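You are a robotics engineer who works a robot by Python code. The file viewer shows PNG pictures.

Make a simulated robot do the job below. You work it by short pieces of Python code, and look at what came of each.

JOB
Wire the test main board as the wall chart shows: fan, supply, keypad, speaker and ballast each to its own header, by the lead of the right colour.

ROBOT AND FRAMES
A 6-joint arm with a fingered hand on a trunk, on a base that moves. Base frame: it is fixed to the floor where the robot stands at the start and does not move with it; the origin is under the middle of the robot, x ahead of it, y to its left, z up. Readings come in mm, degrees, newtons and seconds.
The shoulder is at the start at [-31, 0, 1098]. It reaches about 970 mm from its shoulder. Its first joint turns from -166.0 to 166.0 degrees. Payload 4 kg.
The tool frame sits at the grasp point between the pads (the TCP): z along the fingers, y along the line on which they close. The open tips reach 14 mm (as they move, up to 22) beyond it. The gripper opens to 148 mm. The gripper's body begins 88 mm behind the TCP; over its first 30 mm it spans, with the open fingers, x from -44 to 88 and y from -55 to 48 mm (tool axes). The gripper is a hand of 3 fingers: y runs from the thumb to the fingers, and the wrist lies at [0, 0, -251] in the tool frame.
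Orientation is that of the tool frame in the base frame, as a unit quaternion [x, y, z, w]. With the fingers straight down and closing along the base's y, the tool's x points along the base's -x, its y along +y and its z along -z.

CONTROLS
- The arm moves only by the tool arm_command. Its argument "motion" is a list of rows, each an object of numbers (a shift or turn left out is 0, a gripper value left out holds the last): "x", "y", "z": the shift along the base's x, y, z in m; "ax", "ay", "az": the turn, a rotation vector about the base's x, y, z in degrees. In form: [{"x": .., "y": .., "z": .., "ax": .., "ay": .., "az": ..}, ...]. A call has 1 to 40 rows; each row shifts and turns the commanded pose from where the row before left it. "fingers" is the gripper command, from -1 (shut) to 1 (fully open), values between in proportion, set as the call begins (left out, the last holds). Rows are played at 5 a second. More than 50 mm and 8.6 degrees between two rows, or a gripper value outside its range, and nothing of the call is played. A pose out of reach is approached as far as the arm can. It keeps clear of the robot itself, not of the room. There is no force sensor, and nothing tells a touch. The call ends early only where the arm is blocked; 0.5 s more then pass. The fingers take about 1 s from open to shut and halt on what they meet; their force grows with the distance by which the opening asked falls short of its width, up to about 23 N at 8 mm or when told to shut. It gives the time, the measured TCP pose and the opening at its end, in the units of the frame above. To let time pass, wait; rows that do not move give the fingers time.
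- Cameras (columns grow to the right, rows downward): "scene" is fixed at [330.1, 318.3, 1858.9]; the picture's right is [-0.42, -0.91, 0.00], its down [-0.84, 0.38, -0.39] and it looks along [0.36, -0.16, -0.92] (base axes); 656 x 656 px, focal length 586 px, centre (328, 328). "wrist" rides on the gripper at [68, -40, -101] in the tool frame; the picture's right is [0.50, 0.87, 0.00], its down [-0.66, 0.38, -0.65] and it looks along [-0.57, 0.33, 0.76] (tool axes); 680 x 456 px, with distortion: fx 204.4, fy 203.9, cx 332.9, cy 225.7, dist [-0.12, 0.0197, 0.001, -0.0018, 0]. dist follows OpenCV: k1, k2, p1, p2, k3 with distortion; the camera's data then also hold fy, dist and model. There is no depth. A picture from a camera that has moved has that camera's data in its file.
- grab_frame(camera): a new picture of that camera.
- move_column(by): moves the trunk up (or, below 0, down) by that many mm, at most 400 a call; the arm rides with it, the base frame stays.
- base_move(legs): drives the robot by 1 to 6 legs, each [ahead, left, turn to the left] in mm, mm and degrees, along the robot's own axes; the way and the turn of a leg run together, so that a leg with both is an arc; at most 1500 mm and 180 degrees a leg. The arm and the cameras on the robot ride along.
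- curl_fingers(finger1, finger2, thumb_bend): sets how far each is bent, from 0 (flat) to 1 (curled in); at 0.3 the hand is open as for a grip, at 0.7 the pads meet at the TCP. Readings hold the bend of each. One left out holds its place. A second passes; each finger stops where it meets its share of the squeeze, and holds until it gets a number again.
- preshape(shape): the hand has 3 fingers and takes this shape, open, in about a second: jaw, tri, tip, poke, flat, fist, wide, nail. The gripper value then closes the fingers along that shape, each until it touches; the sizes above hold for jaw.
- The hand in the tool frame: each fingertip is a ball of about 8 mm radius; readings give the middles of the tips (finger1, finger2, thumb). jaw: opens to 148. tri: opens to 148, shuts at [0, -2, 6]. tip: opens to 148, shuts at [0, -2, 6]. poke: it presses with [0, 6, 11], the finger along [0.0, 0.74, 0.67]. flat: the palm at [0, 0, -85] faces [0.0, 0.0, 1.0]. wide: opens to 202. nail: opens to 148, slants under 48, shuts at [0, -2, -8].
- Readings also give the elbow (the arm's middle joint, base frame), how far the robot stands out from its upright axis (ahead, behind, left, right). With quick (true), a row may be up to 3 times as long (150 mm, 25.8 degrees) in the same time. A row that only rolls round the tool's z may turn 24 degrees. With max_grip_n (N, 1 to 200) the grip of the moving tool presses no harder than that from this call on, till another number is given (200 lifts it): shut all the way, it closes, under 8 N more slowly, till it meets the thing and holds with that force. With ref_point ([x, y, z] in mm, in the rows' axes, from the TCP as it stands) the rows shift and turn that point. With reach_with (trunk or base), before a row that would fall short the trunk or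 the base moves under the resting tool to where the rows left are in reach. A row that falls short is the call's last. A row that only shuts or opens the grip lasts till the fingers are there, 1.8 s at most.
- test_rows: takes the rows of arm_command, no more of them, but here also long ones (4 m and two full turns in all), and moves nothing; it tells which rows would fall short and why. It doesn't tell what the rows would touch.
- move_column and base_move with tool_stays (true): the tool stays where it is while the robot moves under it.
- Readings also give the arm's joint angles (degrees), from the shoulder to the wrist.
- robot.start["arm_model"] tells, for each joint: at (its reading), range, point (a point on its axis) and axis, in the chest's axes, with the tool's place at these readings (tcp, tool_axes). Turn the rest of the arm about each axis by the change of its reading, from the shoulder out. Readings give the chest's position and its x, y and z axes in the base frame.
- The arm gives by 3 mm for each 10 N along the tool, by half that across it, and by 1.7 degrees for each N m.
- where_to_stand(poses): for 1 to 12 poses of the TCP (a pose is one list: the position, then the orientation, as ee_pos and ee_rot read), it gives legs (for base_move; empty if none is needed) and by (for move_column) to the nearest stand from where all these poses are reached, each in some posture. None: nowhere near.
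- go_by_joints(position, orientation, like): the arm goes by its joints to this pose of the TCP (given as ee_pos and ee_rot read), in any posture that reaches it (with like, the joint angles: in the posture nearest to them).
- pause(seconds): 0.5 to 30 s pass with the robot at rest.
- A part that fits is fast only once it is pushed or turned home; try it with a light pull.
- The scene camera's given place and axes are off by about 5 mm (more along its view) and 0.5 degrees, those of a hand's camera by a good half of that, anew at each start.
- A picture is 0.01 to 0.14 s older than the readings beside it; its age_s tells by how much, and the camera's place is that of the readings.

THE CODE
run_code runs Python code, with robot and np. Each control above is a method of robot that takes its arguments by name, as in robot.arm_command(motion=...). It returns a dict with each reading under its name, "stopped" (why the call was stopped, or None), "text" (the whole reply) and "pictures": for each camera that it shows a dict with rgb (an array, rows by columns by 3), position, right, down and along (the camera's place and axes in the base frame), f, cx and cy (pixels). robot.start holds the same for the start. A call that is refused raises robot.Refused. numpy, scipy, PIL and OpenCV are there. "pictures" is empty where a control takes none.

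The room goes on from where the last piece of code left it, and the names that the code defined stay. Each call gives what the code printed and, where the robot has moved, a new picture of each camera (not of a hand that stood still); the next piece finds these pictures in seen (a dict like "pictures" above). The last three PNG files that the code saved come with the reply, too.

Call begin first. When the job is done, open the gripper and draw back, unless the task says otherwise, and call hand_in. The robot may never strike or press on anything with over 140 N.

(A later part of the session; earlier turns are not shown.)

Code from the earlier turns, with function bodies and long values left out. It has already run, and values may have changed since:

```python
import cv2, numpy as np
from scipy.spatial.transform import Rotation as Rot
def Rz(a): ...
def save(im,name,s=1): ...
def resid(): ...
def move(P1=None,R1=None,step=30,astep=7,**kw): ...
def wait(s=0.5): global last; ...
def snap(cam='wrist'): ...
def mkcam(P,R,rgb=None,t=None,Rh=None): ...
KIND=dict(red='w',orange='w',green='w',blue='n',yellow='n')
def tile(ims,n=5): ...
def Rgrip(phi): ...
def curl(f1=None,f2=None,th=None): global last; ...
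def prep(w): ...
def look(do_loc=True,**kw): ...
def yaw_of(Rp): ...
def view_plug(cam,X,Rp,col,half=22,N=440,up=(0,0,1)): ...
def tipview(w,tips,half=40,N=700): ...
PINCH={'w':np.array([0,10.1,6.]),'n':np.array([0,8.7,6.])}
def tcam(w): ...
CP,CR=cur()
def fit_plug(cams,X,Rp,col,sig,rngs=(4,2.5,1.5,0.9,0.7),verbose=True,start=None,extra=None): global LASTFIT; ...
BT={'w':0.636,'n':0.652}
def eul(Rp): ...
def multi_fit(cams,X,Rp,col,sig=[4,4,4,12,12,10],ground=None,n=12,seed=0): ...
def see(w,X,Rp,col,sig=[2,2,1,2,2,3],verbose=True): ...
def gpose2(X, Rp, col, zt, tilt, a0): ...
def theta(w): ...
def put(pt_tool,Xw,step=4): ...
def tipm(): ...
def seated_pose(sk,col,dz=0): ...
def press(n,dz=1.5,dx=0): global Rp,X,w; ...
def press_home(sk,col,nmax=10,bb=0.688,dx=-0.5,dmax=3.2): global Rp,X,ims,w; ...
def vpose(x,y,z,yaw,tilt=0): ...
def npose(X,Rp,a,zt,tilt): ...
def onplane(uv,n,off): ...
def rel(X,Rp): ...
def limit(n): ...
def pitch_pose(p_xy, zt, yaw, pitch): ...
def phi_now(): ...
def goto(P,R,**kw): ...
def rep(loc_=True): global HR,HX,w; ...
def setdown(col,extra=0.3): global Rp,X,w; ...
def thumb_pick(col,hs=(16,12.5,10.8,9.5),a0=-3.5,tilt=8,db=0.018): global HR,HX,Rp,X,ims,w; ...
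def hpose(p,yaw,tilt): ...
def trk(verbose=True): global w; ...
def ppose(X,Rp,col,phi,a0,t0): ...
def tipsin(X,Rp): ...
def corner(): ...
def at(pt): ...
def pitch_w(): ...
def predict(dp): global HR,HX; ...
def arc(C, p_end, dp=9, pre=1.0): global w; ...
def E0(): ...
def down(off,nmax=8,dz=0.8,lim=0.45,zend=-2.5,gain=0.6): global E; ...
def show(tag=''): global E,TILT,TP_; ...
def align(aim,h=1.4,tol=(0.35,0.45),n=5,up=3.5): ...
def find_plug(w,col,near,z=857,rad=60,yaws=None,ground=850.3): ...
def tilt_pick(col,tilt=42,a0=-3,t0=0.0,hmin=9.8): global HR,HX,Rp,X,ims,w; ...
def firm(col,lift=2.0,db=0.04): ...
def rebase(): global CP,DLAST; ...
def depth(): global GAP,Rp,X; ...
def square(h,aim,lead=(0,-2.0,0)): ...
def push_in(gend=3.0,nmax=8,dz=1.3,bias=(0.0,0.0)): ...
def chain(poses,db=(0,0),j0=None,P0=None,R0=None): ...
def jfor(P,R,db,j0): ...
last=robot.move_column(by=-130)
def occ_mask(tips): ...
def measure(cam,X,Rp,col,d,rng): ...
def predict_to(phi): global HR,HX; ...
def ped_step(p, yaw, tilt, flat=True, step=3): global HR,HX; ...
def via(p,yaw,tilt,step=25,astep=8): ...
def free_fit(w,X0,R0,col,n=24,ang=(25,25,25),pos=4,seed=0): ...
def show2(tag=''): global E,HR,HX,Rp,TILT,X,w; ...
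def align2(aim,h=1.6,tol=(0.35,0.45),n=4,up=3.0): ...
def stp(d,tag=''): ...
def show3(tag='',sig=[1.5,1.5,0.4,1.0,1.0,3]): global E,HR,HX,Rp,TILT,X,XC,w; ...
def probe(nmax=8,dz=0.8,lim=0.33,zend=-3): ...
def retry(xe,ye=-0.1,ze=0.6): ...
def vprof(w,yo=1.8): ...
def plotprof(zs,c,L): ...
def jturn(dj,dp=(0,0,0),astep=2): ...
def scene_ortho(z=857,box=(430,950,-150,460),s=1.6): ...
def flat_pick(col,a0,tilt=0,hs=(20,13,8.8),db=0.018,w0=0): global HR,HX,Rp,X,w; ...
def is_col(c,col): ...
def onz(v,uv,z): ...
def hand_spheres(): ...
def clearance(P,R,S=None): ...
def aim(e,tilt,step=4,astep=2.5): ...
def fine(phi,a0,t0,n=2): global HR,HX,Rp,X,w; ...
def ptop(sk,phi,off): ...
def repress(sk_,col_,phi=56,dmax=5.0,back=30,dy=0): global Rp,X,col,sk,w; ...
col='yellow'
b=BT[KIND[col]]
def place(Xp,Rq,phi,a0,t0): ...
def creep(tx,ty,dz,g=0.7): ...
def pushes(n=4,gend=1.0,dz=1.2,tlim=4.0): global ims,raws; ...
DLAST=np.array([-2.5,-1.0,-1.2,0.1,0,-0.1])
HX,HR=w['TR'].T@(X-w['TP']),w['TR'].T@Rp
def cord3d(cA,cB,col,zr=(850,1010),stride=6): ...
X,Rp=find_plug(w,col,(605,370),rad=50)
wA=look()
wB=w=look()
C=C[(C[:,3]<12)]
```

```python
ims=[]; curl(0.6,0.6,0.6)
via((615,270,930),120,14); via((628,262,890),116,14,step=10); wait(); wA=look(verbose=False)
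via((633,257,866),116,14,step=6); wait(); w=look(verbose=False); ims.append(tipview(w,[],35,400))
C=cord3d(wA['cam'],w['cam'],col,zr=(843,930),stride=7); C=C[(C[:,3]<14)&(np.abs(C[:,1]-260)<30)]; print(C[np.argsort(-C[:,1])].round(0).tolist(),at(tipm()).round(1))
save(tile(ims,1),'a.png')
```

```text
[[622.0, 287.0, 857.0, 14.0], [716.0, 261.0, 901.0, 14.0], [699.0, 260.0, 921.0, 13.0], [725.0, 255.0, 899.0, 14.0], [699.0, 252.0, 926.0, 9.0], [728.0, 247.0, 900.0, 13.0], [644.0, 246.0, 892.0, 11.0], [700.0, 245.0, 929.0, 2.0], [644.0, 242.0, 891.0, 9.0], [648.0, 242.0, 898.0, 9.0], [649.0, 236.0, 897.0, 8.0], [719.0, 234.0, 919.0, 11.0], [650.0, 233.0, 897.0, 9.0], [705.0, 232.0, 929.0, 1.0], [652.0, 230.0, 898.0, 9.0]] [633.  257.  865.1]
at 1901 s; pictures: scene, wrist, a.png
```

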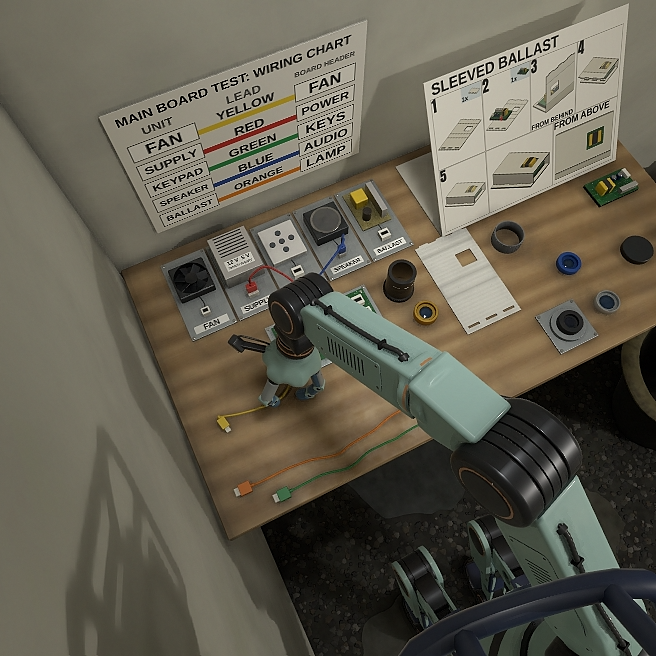

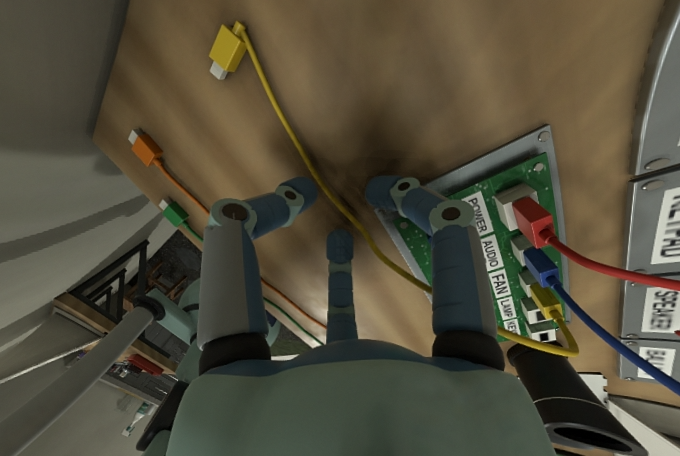

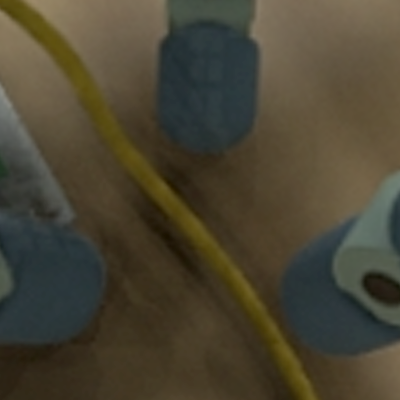

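```python
ims=[]
curl(0.71,0.71,0.6); wait(); w=look(verbose=False); ims.append(tipview(w,[],35,400)); print(last['bend'],last['fingertips'][:2])
via((615,228,868),118,14,step=8); wait(); w=look(verbose=False); ims.append(tipview(w,[],35,400))
via((590,190,868),118,14,step=8); via((575,165,866),116,14,step=8); wait(); w=look(); ims.append(tipview(w,[],35,400))
save(tile(ims,3),'a.png')
```

```text
[0.7, 0.7, 0.6] [[8.4, 3.6, 6.5], [-7.6, 4.5, 6.0]]
loc [-2.64 -0.42 -0.41 -0.02 -0.01 -0.32] inl 31 / 43 med 0.18
at 1908 s; pictures: scene, wrist, a.png
```

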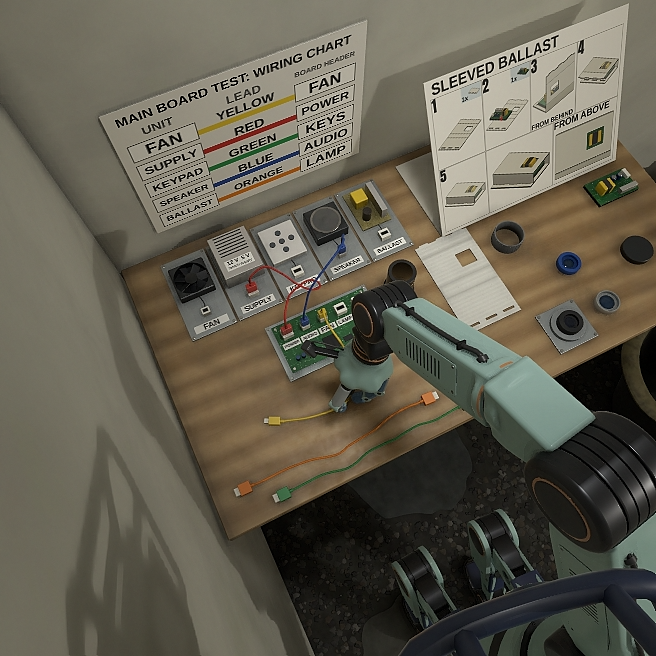

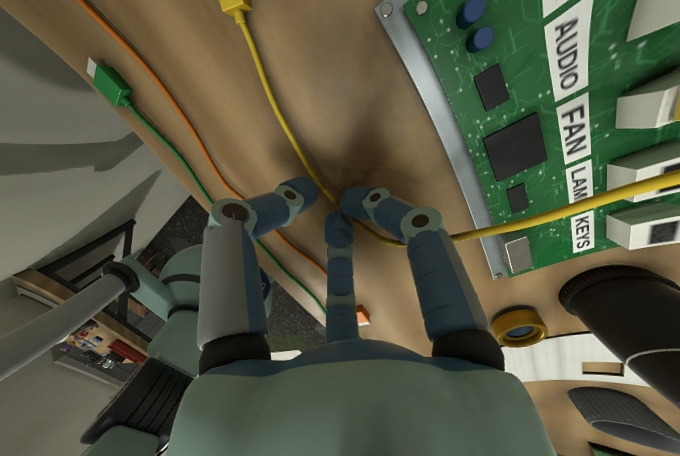

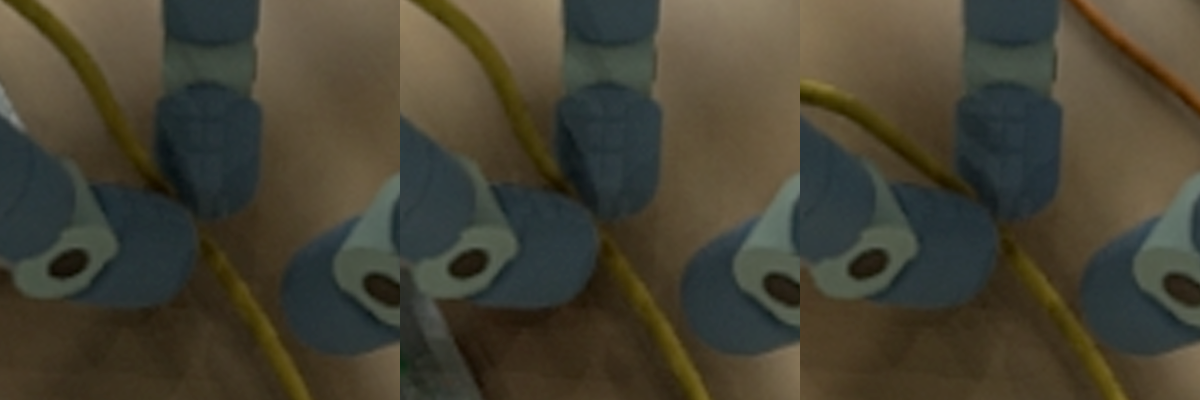

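```python
ims=[]
curl(0.65,0.65,0.6); wait(); w=look(verbose=False); ims.append(tipview(w,[],45,400))
via((575,200,872),110,14,step=8); wait(); w=look(verbose=False); ims.append(tipview(w,[],45,400))
via((578,235,900),105,5,step=10); wait(); w=look(); ims.append(tipview(w,[],45,400))
X,Rp=find_plug(w,col,(588,310),rad=50); save(view_plug(w['cam'],X,Rp,col,40,440),'b.png')
save(tile(ims,3),'a.png')
```

```text
loc [-2.22  0.91 -0.08 -0.   -0.17 -0.4 ] inl 38 / 43 med 0.13
multi [570.  318.1 854.8] [-0.9  0.7 -0.8] (83, 96) lowest 849.8
at 1914 s; pictures: scene, wrist, b.png, a.png
```

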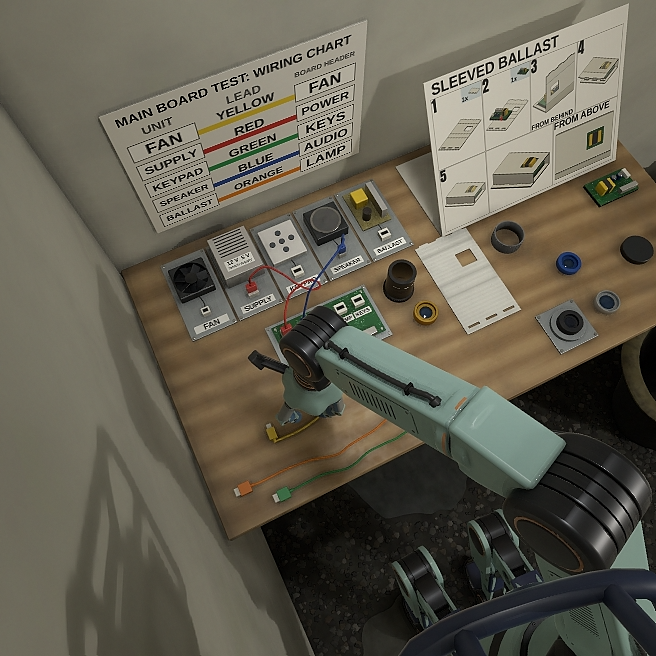

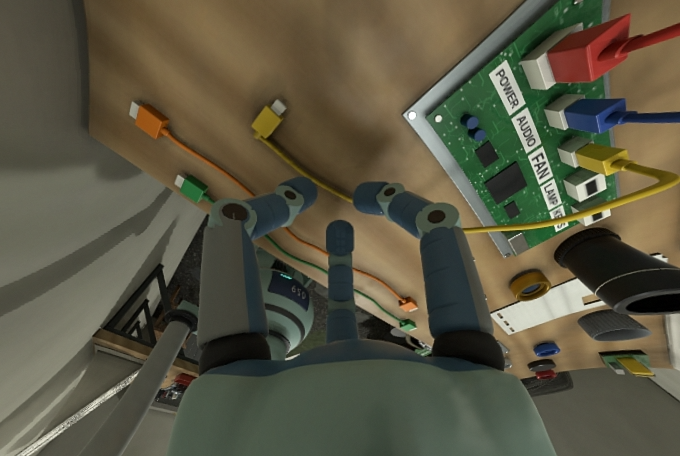

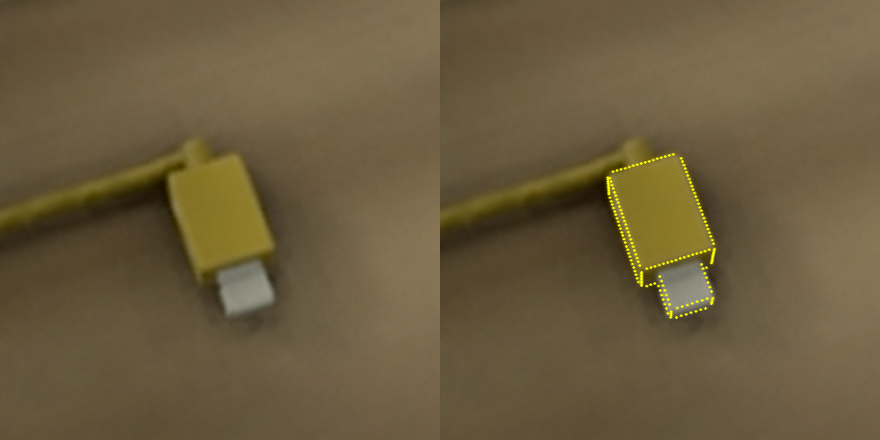

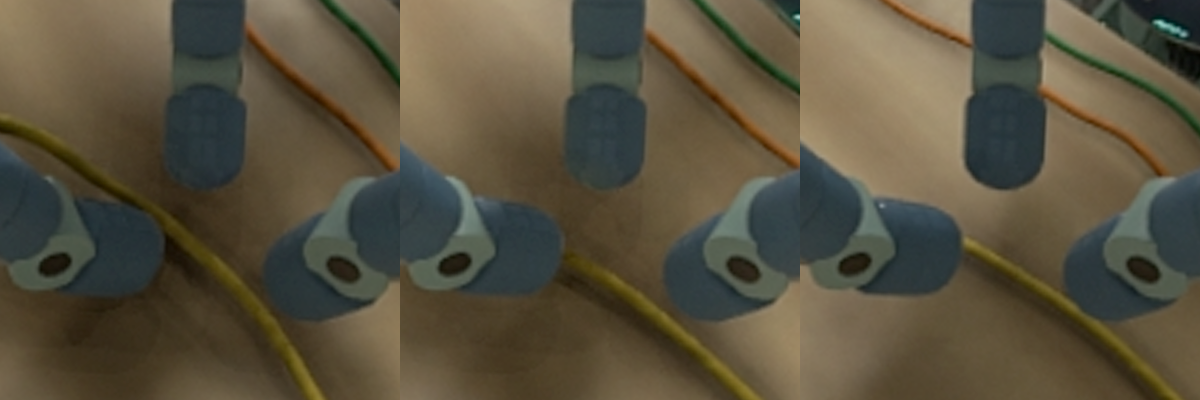

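```python
ims=[]
curl(b-0.022,b-0.022,0.6)
via((575,270,925),140,3); via((X[0],X[1],885),180,6); wait(); w=look(); X,Rp=multi_fit(w['cam'],X,Rp,col,sig=[3,3,2,3,3,5],ground=850.3,n=8)
def rpick(a0,tilt,hs,rev=180):
    global X,Rp,w,HX,HR
    for h in hs:
        Rt=Rz(yaw_of(Rp)+rev)@Rgrip(tilt).T; p=X+Rp@[a0,0,0]; p[2]=850.4+h
        goto(p-Rt@PINCH[KIND[col]],Rt,step=5,astep=4); wait(); w=look(verbose=False); ims.append(tipview(w,[],35,400))
        X2,R2=fit_plug(w['cam'],X,Rp,col,[2,2,1,2,2,3],rngs=(2.5,1.5,1,0.7),verbose=False)
        if LASTFIT['inl']>40: X,Rp=X2,R2
        print(h,X.round(1),eul(Rp),LASTFIT['inl'],tipsin(X,Rp),w['nf'],w['d'][:3].round(1),resid()[:3].round(1))
    HX,HR=w['TR'].T@(X-w['TP']),w['TR'].T@Rp
rpick(2.5,5,(20,13,9.6))
save(tile(ims,3),'a.png'); save(view_plug(w['cam'],X,Rp,col,30,440),'b.png')
```

```text
no features
multi [571.6 318.5 855.3] [-0.6 -1.4 -0.4] (38, 40) lowest 850.2
20 [572.6 317.1 855.8] [ 0.8 -2.4 -0.1] 48 [[4.1, 19.0, 14.4], [2.9, -17.5, 14.5]] 0 [-2.2  0.9 -0.1] [-3.3  0.6 -1.5]
13 [571.5 317.7 855.8] [ 1.  -2.7 -0.1] 55 [[5.4, 17.2, 7.4], [5.0, -19.3, 7.4]] 0 [-2.2  0.9 -0.1] [-2.7 -1.4 -1.5]
9.6 [570.4 317.3 854.7] [ 0.4 -1.5  0.6] 49 [[4.7, 15.1, 0.8], [5.4, -21.3, 2.7]] 1 [-2.  -2.1 -2.7] [-1.8 -1.3  0.8]
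at 1922 s; pictures: scene, wrist, a.png, b.png
```

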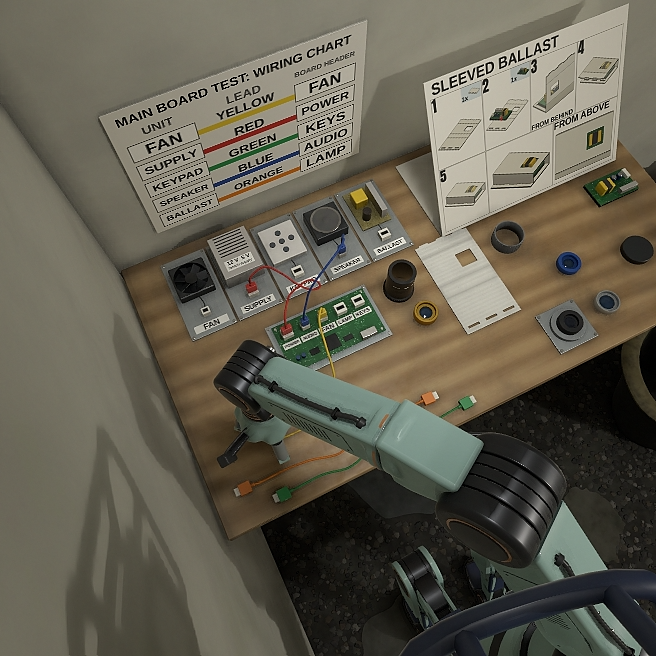

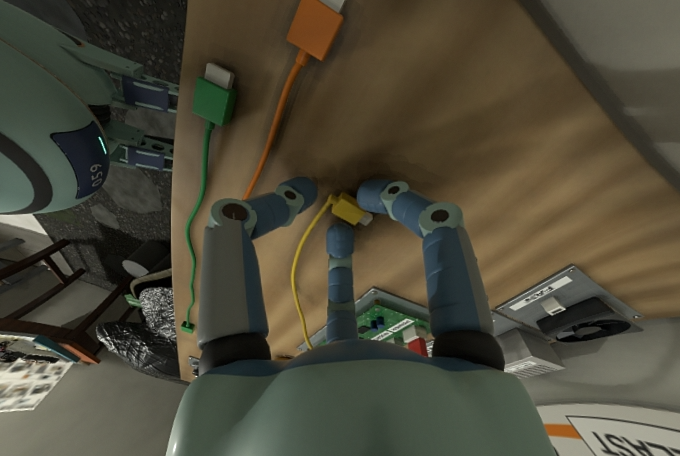

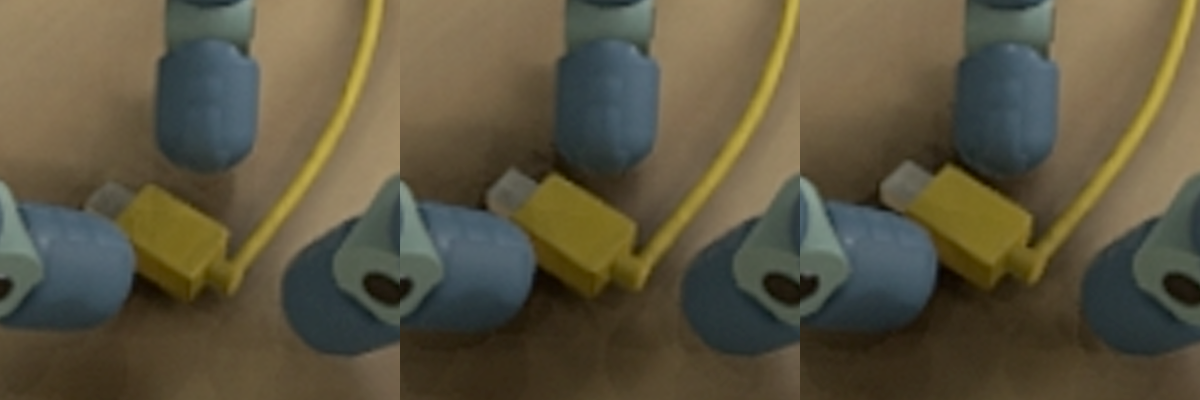

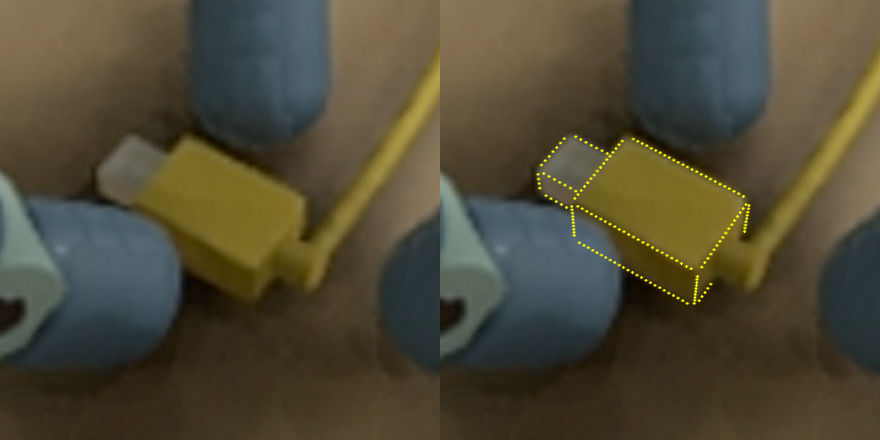

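```python
ims=[]; print(last['fingertips'][:2])
def look0():
    # picture with the stored offset only
    w_=prep(snap()); d=DLAST.copy(); w_['cam']=mkcam(w_['CP']+d[:3],Rot.from_rotvec(d[3:],degrees=True).as_matrix()@w_['CR'],w_['rgb'])
    w_['d']=d; w_['nf']=0; w_['TP']=w_['CP']+d[:3]; w_['TR']=Rot.from_rotvec(d[3:],degrees=True).as_matrix()@w_['CR']; return w_
move(CP+[-2.5,1.0,3.0]); curl(b-0.008,b-0.008,0.6); wait(); w=look0(); X,Rp=see(w,np.array([571.5,317.7,855.5]),Rp,col,sig=[2,2,1,2,2,3]); print(tipsin(X,Rp),last['fingertips'][:2],resid()[:3].round(1))
for i in range(3):
    h0=(w['TP']+w['TR']@tipm()-X)[2]
    if h0<4.3: break
    move(CP+[0,0,-0.9]); wait(); w=look0(); X,Rp=see(w,X,Rp,col,sig=[2,2,1,2,2,3]); print(tipsin(X,Rp),last['fingertips'][:2],resid()[:3].round(1))
HX,HR=w['TR'].T@(X-w['TP']),w['TR'].T@Rp
save(view_plug(w['cam'],X,Rp,col,30,440),'b.png')
```

```text
[[17.8, 9.8, 7.5], [-18.7, 10.0, 5.9]]
  see [572.1 317.7 856.5] [ 0.7 -2.6  0.5] 50 55
[[1.5, 17.1, 6.6], [-0.3, -15.3, 6.5]] [[16.1, 10.4, 5.5], [-16.3, 8.7, 6.1]] [-2.1 -0.6 -3.2]
  see [571.6 318.4 856.7] [ 1.  -2.9  0.5] 55 57
[[2.0, 16.4, 5.5], [0.0, -16.0, 5.5]] [[16.1, 10.4, 5.5], [-16.3, 8.7, 6.1]] [-2.1 -0.6 -2.3]
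  see [571.6 318.5 857. ] [ 1.4 -3.5  0.8] 60 63
[[2.2, 16.3, 4.2], [-0.0, -16.1, 4.3]] [[16.1, 10.4, 5.5], [-16.3, 8.7, 6.1]] [-2.1 -0.6 -1.9]
  see [571.3 318.8 856.6] [ 1.2 -3.3  1.2] 60 62
[[2.4, 16.0, 3.6], [0.2, -16.4, 3.9]] [[16.1, 10.4, 5.5], [-16.3, 8.7, 6.1]] [-2.1 -0.6 -1. ]
at 1927 s; pictures: scene, wrist, b.png
```

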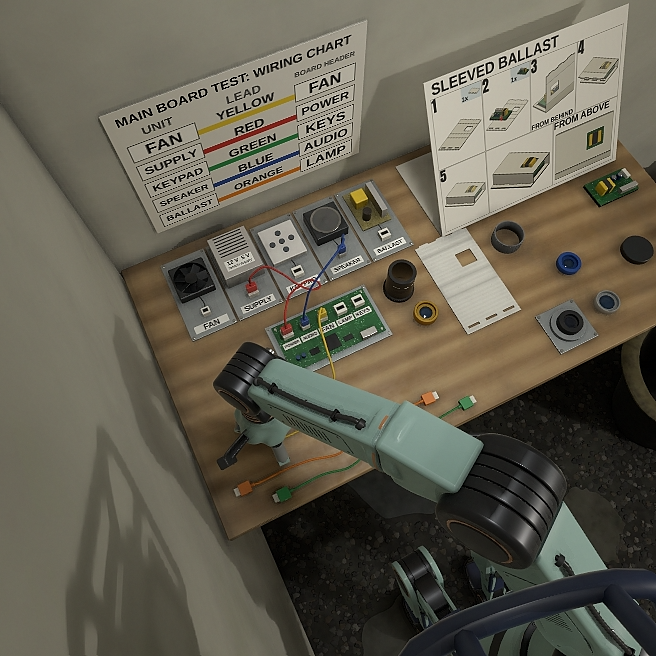

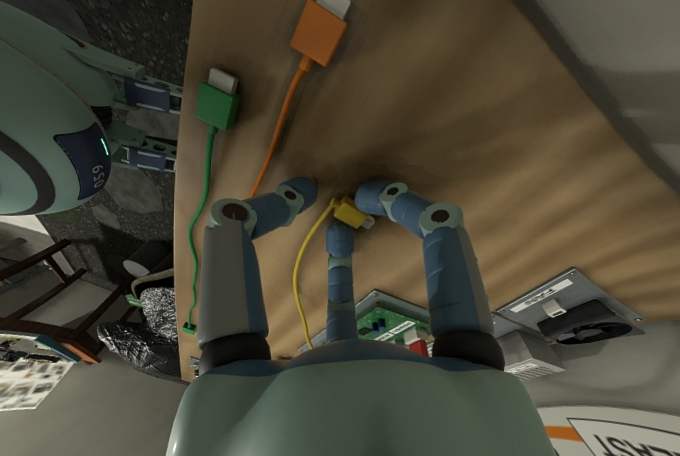

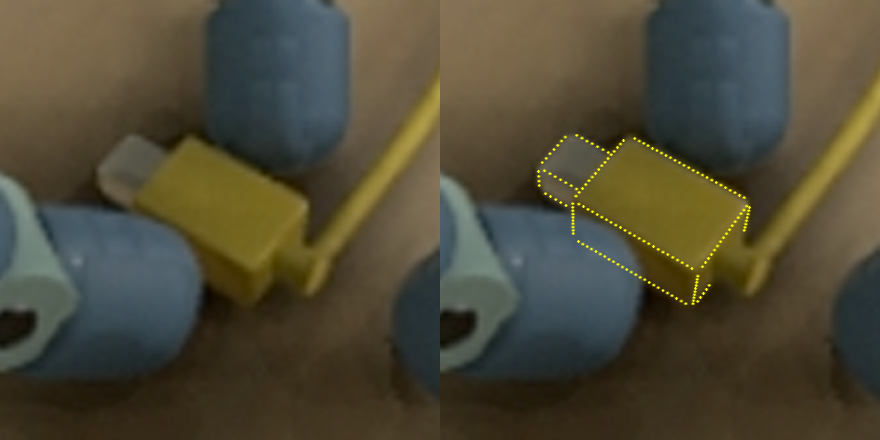

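```python
ims=[]
def held():
    global w,HX,HR
    w=look0(); tips=np.array(w['tips'][:2]); ex=lambda X,R:[((tips.mean(0)-X)@R[:,1])/0.5]
    HX,HR=fit_plug(tcam(w),HX,HR,col,[1.5,1.5,1.5,4,8,4],(2.5,1.5,0.8,0.7),verbose=False,extra=ex)
    print('held',HX.round(1),'inl',LASTFIT['inl'],'tips',((tips-HX)@HR).round(1).tolist(),'world',at(HX).round(1),eul(w['TR']@HR)); ims.append(tipview(w,[],35,400))
curl(b+0.012,b+0.012,0.6); wait(); print(last['bend'],last['fingertips'][:2]); held()
move(CP+[0,0,5],step=3); wait(); held()
save(tile(ims,2),'a.png')
```

```text
[0.65, 0.66, 0.6] [[14.5, 10.4, 5.7], [-12.9, 8.3, 6.1]]
held [0.8 9.5 8.4] inl 56 tips [[0.9, 13.8, 2.4], [-0.5, -13.7, 2.7]] world [572.1 319.5 857.8] [-0.9 -2.   1.1]
held [0.8 9.2 8.4] inl 49 tips [[0.2, 13.8, 3.4], [-0.8, -13.6, 2.6]] world [571.8 319.4 862.9] [ 1.8 -2.7  0.8]
at 1930 s; pictures: scene, wrist, a.png
```

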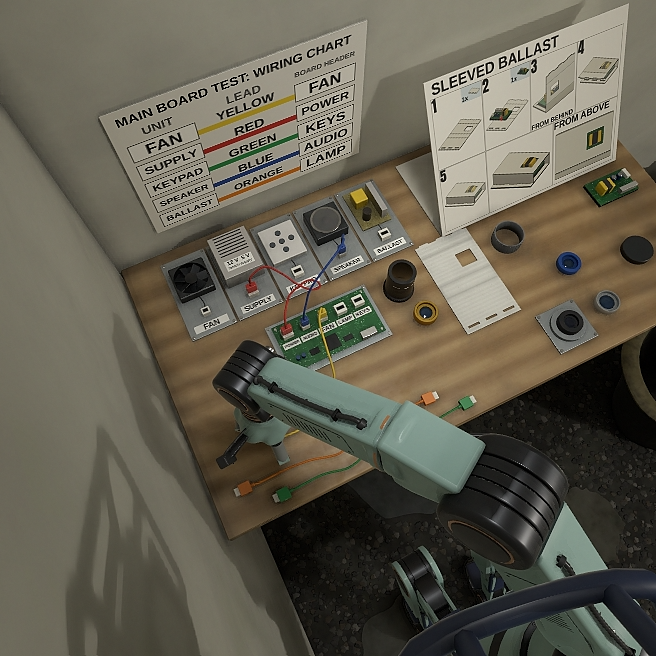

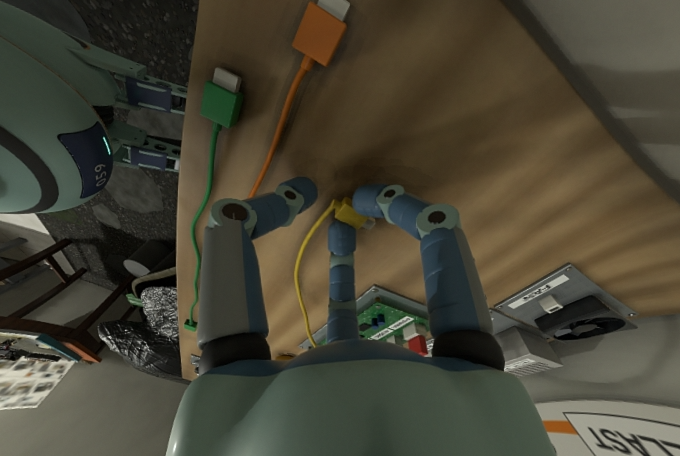

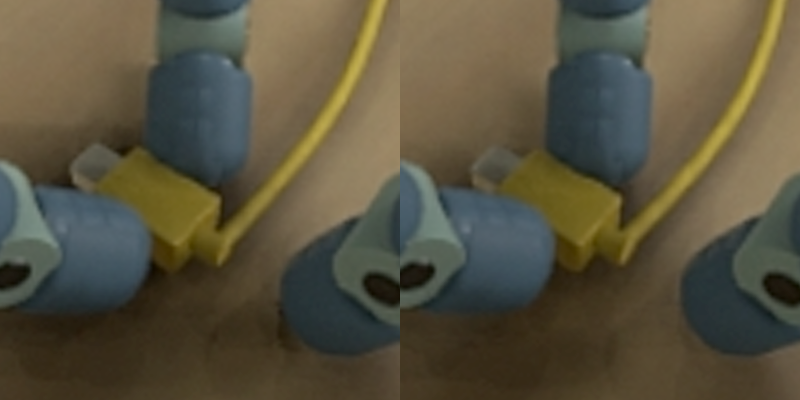

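```python
ims=[]; z0=at(tipm())[2]; print(z0)
via((562,332,z0+2),228,6,step=8,astep=6); via((547,355,z0+2),268,6,step=8,astep=6); wait(); held(); print(resid().round(1),clearance(CP,CR)['wall'])
save(tile(ims,1),'a.png')
```

```text
865.8430166365149
Traceback (most recent call last):
  File "code334", line 2, in <module>
    via((562,332,z0+2),228,6,step=8,astep=6); via((547,355,z0+2),268,6,step=8,astep=6); wait(); held(); print(resid().round(1),clearance(CP,CR)['wall'])
                                              ~~~^^^^^^^^^^^^^^^^^^^^^^^^^^^^^^^^^^^^^
  File "code187", line 3, in via
    pt=tipm(); move_pt(pt,np.array(p,float)-DLAST[:3],Rz(yaw)@Rgrip(tilt).T,step=step,astep=astep)
               ~~~~~~~^^^^^^^^^^^^^^^^^^^^^^^^^^^^^^^^^^^^^^^^^^^^^^^^^^^^^^^^^^^^^^^^^^^^^^^^^^^^
  File "code34", line 10, in move_pt
    r=cmd(rows); e=resid(); RES.append(e)
  File "code63", line 27, in cmd
    if v<5 and v<c0[k]-0.01: raise RuntimeError('clearance %s %.0f at %s'%(k,v,P.round(0)))
                             ^^^^^^^^^^^^^^^^^^^^^^^^^^^^^^^^^^^^^^^^^^^^^^^^^^^^^^^^^^^^^^
RuntimeError: clearance wall 3 at [550. 346. 874.]
at 1932 s; pictures: scene, wrist
```

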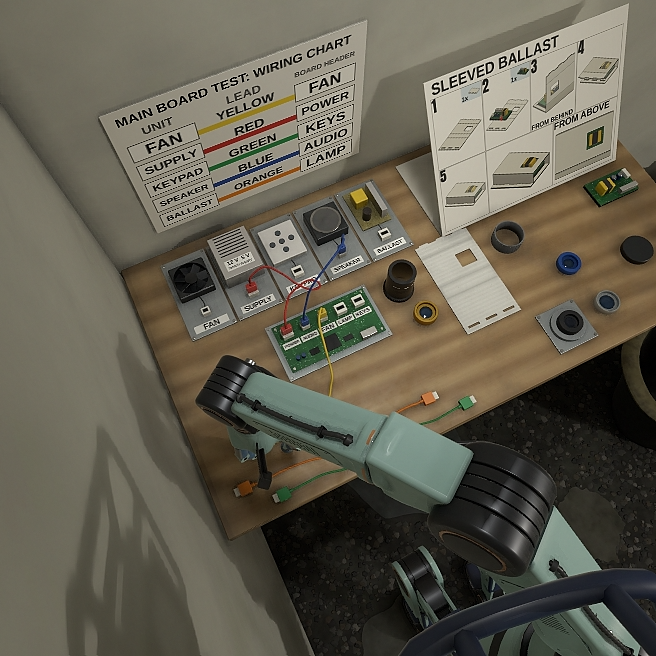

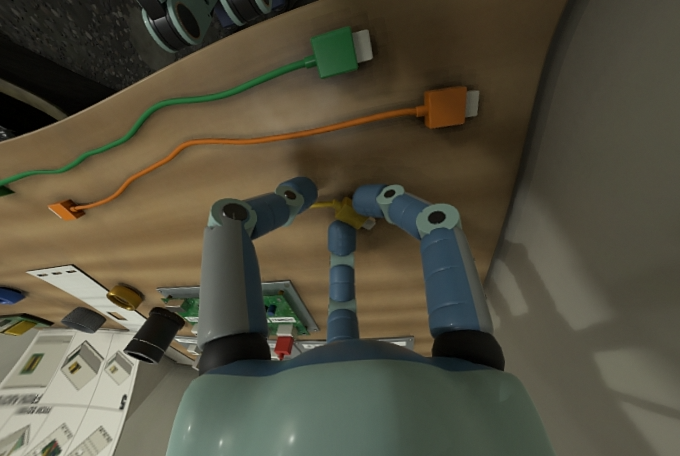

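```python
ims=[]
via((546,352,z0+2),266,0,step=8,astep=6); wait(); held(); print(resid().round(1),clearance(CP,CR)['wall'])
save(tile(ims,1),'a.png')
```

```text
held [0.7 9.2 8.6] inl 63 tips [[-0.0, 13.5, 4.5], [-0.6, -13.8, 1.8]] world [546.2 352.7 864.8] [85.9 -7.3 -3.5]
[-2.8 -0.1  0.1  0.2  0.3 -0.2] 32.45918542142539
at 1934 s; pictures: scene, wrist, a.png
```

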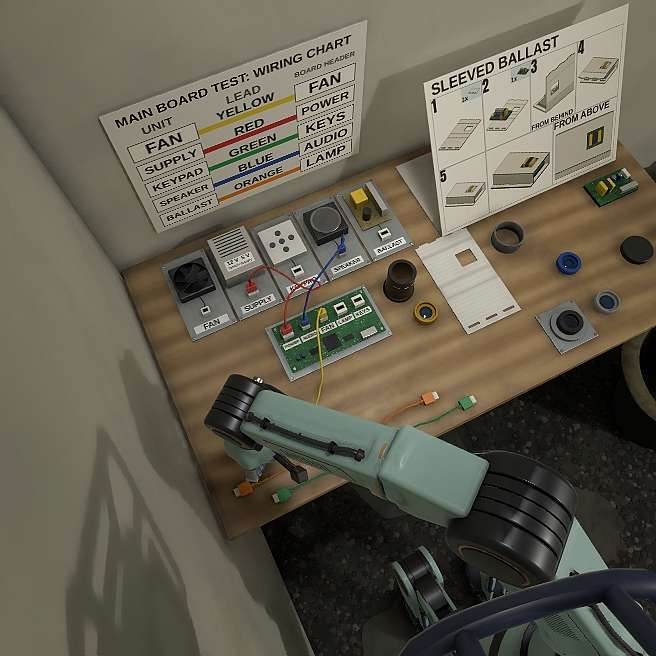

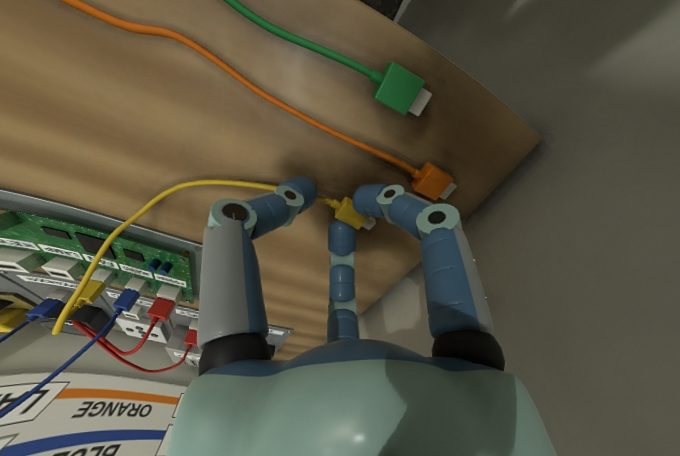

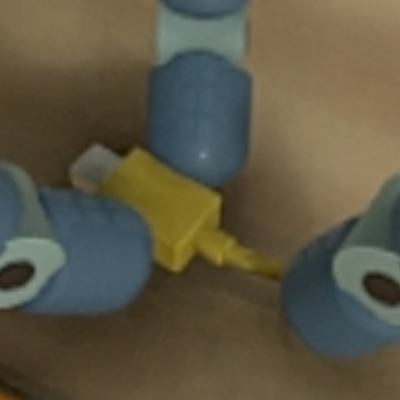

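```python
ims=[]
move(CP+[0,0,-6.5],step=3); wait(); curl(b-0.022,b-0.022,0.6); wait(); move(CP+[0,0,25],step=6); wait(); w=look0(); X,Rp=find_plug(w,col,(546,353),rad=35,yaws=[45,65,86,105,125])
via((560,290,915),230,0); via((565,290,915),140,0); via((555,320,905),100,0); wait(); w=look(); X,Rp=find_plug(w,col,X[:2],rad=35,yaws=[yaw_of(Rp)])
save(view_plug(w['cam'],X,Rp,col,40,440),'b.png')
```

```text
multi [546.8 354.6 856.5] [83.2 -4.  -4.7] (64, 65) lowest 850.5
loc [-1.92  1.04  0.41 -0.22 -0.1  -0.09] inl 7 / 7 med 0.13
multi [545.1 354.4 856.1] [81.2 -1.7  3.1] (61, 66) lowest 850.6
at 1945 s; pictures: scene, wrist, b.png
```

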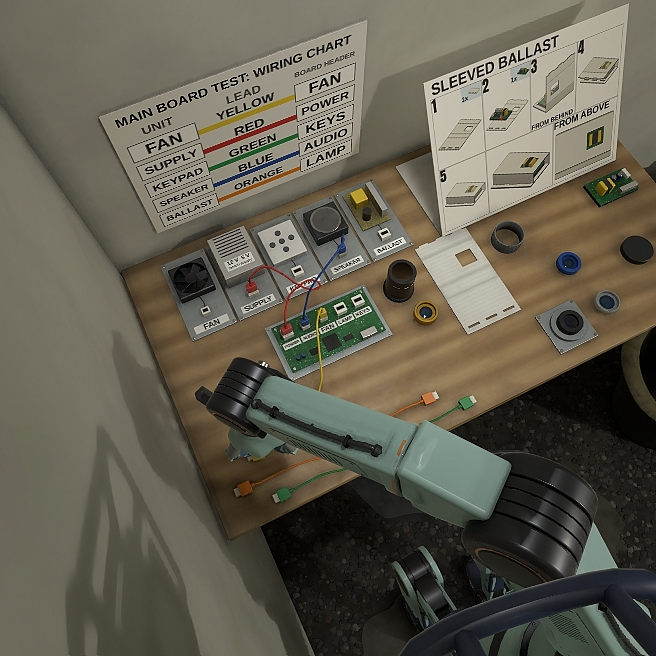

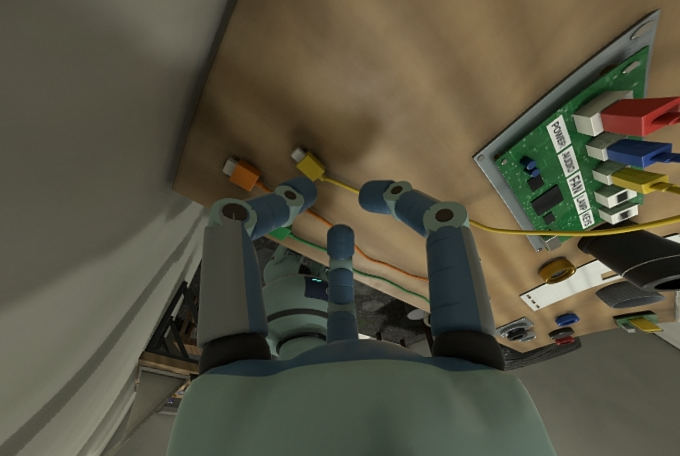

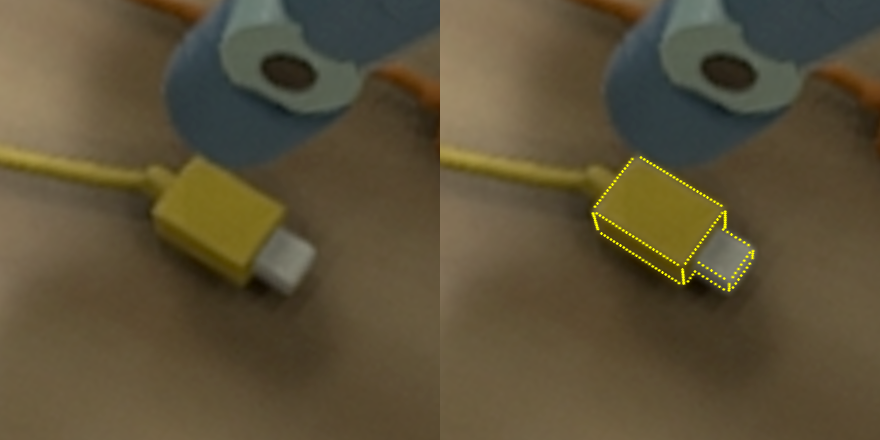

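```python
def flat2(a0=-4.0,tilt=0,tmax=4.0):
    global X,Rp,w,HX,HR,ims
    ims=[]; b=BT[KIND[col]]; curl(b-0.022,b-0.022,0.6)
    for h in (22,14):
        goto(*gpose2(X,Rp,col,850.4+h,tilt,a0),step=6,astep=4); wait(); w=look0(); X,Rp=see(w,X,Rp,col); print('   ',tipsin(X,Rp),resid()[:3].round(1))
    curl(b-0.008,b-0.008,0.6); wait(); w=look0()
    tg=X+Rp@[a0-0.7,0,0]; tg[2]=X[2]+6.0; put(tipm(),tg,step=3); w=look0(); X,Rp=see(w,X,Rp,col); print('   ',tipsin(X,Rp),last['fingertips'][:2])
    for i in range(4):
        tp=np.array(tipsin(X,Rp)).mean(0)
        if tp[2]<tmax: break
        move(CP+Rp@[0,-0.6*tp[1],0]*[1,1,0]+[0,0,-0.9]); wait(); w=look0(); X,Rp=see(w,X,Rp,col); print('   ',tipsin(X,Rp),last['fingertips'][:2],resid()[:3].round(1))
    HX,HR=w['TR'].T@(X-w['TP']),w['TR'].T@Rp
    save(view_plug(w['cam'],X,Rp,col,30,440),'b.png')
flat2()
```

```text
see [546.2 353.8 856.7] [81.3 -1.1  2.7] 58 60
    [[-5.7, -16.6, 17.4], [-4.9, 19.1, 14.5]] [-2.9 -1.  -1.1]
  see [547.7 354.2 857.1] [81.7 -1.   3. ] 50 52
    [[-7.1, -16.5, 9.1], [-6.1, 19.2, 6.0]] [-2.9 -0.5 -0.5]
  see [548.4 355.  857.5] [81.4 -0.9  2.8] 47 56
    [[-5.9, -15.4, 6.6], [-5.2, 16.9, 4.8]] [[16.1, 9.9, 4.3], [-16.2, 9.3, 4.5]]
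off by [-4.7 -3.  -0.7 -0.2 -0.6 -0. ]
  see [549.  355.  858.1] [81.3 -1.2  2.5] 59 61
    [[-6.0, -15.3, 5.0], [-5.3, 17.0, 3.3]] [[16.1, 9.9, 4.3], [-16.2, 9.3, 4.5]] [-4.7 -3.  -0.7]
off by [-2.1 -4.   0.1 -0.2 -0.6 -0. ]
  see [549.3 355.1 857.5] [81.6 -2.   2.1] 50 60
    [[-5.3, -16.9, 3.0], [-5.6, 16.5, 1.5]] [[17.4, 9.0, 6.1], [-16.1, 9.5, 6.3]] [-2.1 -4.1  0.6]
at 1954 s; pictures: scene, wrist, b.png
```

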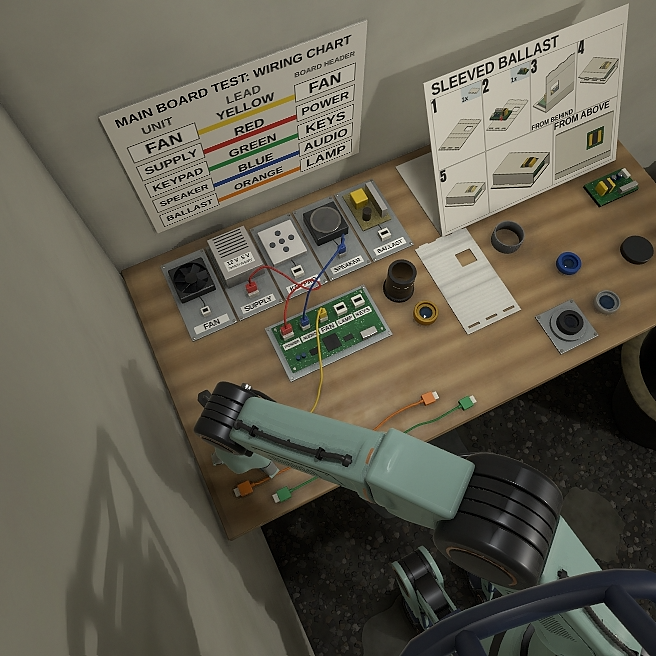

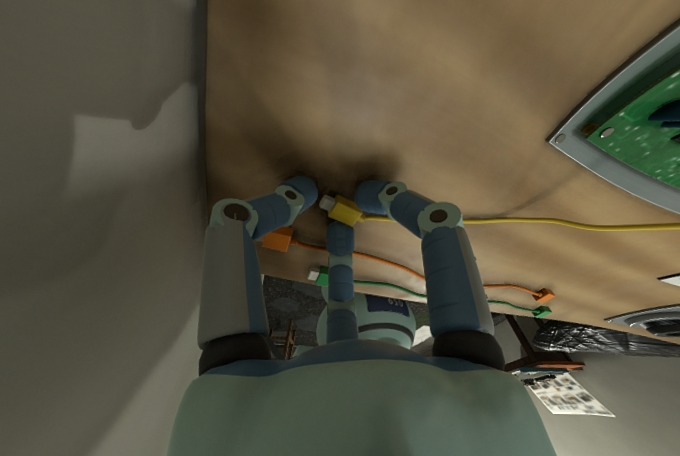

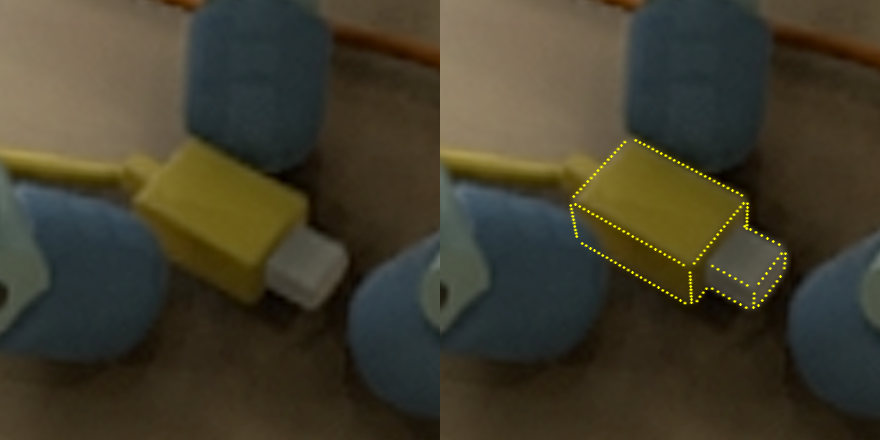

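```python
ims=[]; move(CP+[0,0,0.8]); wait()
curl(b+0.012,b+0.012,0.6); wait(); print(last['bend'],last['fingertips'][:2]); held()
move(CP+[0,0,6],step=3); wait(); held()
move(CP+[0,-10,12],step=5); wait(); held()
save(tile(ims,3),'a.png')
```

```text
[0.66, 0.65, 0.6] [[11.4, 9.1, 4.8], [-14.0, 8.5, 6.1]]
held [-0.9  3.9  9.7] inl 36 tips [[-5.5, -12.1, 5.2], [-4.0, 13.2, 3.6]] world [548.  355.1 856.7] [83.2 -1.6  0.4]
held [-0.2  3.8 10.4] inl 36 tips [[-5.9, -13.5, 2.8], [-4.0, 14.1, 4.0]] world [548.7 355.1 862.1] [84.1  0.9  0.8]
held [-0.3  3.5 10.8] inl 34 tips [[-5.6, -13.8, 3.5], [-4.5, 13.8, 5.0]] world [548.7 345.4 873.7] [82.3 -2.9 -0.1]
at 1960 s; pictures: scene, wrist, a.png
```

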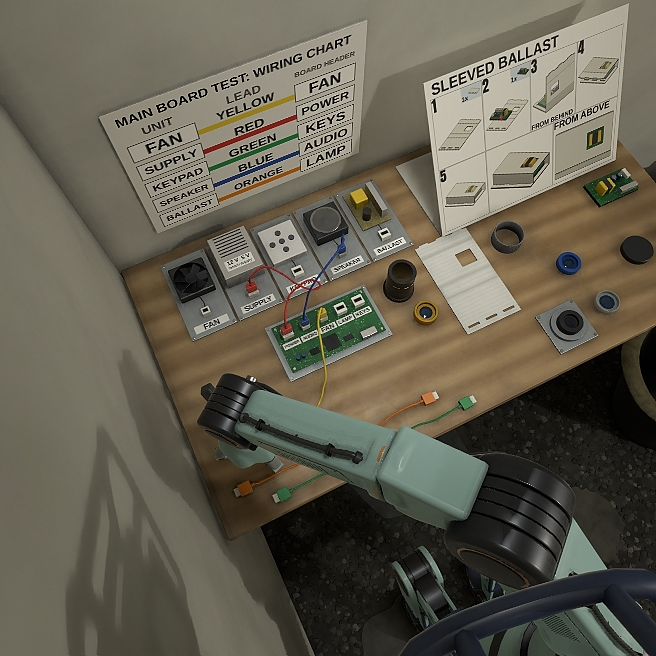

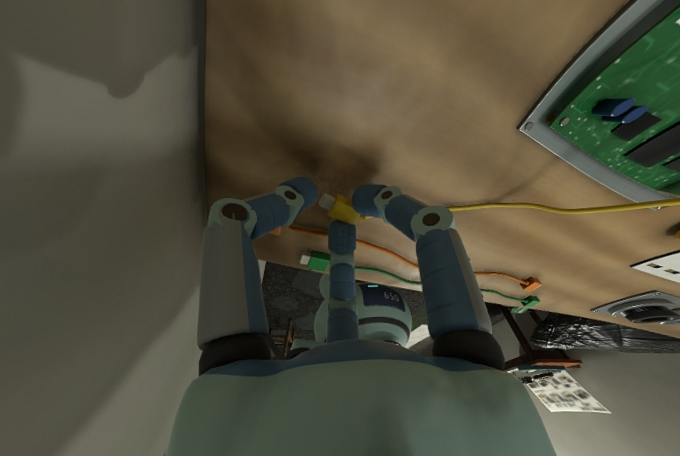

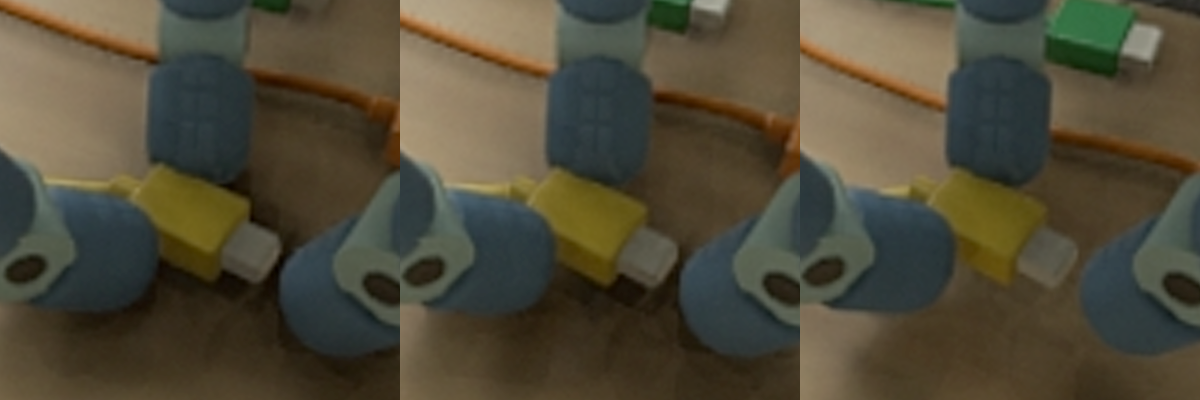

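```python
ims=[]
for p in [((535,280,888),120,0),((525,185,890),165,0),((548,95,892),205,0)]: via(*p,step=15,astep=7)
wait(); held()
for p in [((600,48,897),243,0),((655,55,900),268,0)]: via(*p,step=12,astep=6)
wait(); held(); w=look()
save(tile(ims,2),'a.png')
```

```text
held [-0.4  4.2 10.7] inl 35 tips [[-5.4, -13.8, 2.9], [-3.3, 13.7, 5.2]] world [544.   92.9 888.2] [-151.9   -3.2   -1.5]
off by [-3.9 -3.6  0.7  0.4  0.1 -0.3]
held [-0.1  3.9 10.4] inl 44 tips [[-5.1, -13.7, 2.8], [-4.2, 13.9, 4.8]] world [654.7  50.1 896.5] [-91.5  -3.7  -0.9]
no features
at 1970 s; pictures: scene, wrist, a.png
```

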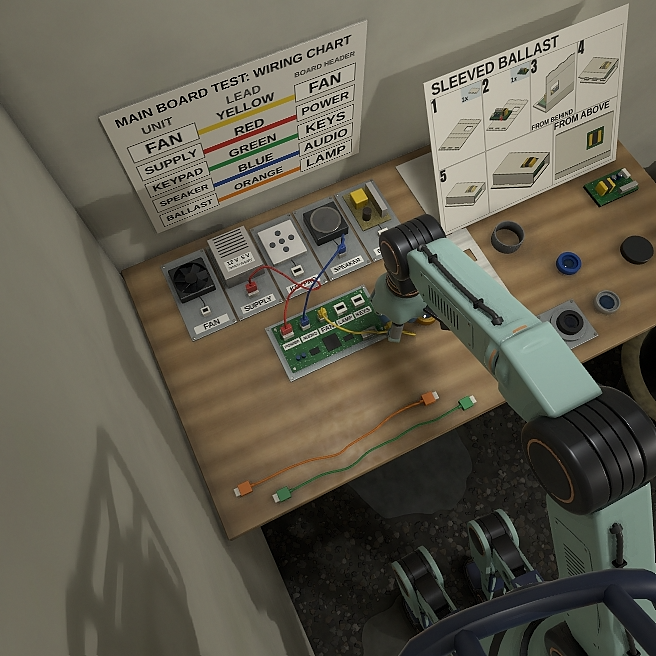

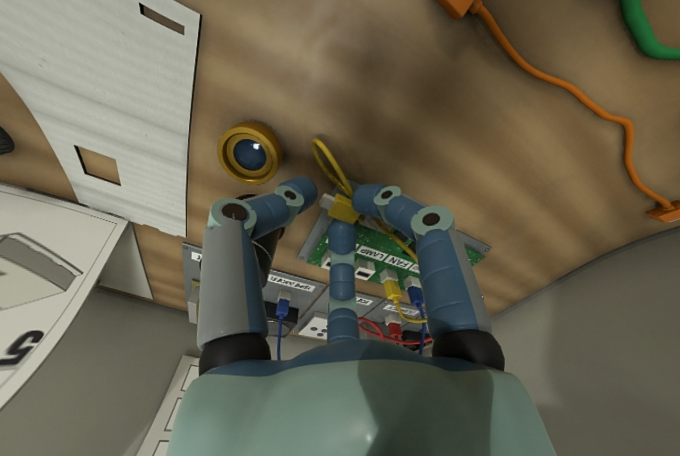

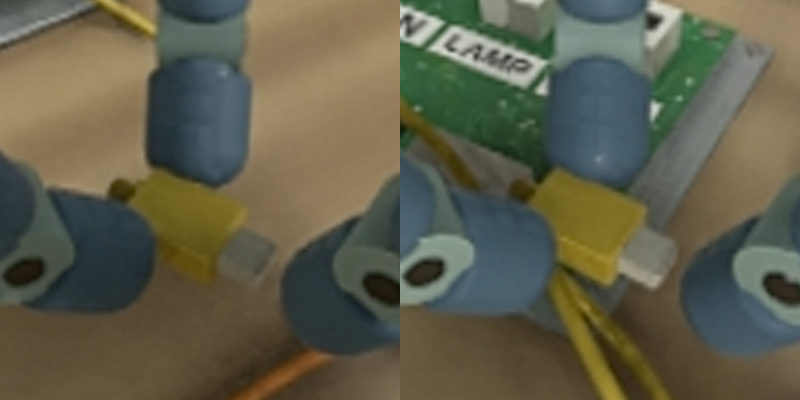

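```python
ims=[]
for p in [((610,90,920),262,0),((575,210,920),255,0),((555,315,912),250,0)]: via(*p,step=15,astep=6)
wait(); held(); s1=robot.grab_frame(camera='scene')['pictures']['scene']['rgb']; r1=w['rgb']
for p in [((610,300,905),258,0),((640,262,902),266,0),((640,200,900),270,0)]: via(*p,step=12,astep=6)
wait(); held(); save(r1,'a.png')
```

```text
held [-0.2  4.1 10.7] inl 55 tips [[-5.0, -13.5, 4.1], [-4.1, 14.1, 3.7]] world [553.4 310.6 908.2] [-109.2   -1.5    4.2]
held [-0.2  3.7 10.4] inl 56 tips [[-5.0, -13.8, 3.0], [-4.6, 13.8, 4.7]] world [640.  194.9 896.5] [-90.7  -3.6  -0. ]
at 1981 s; pictures: scene, wrist, a.png
```

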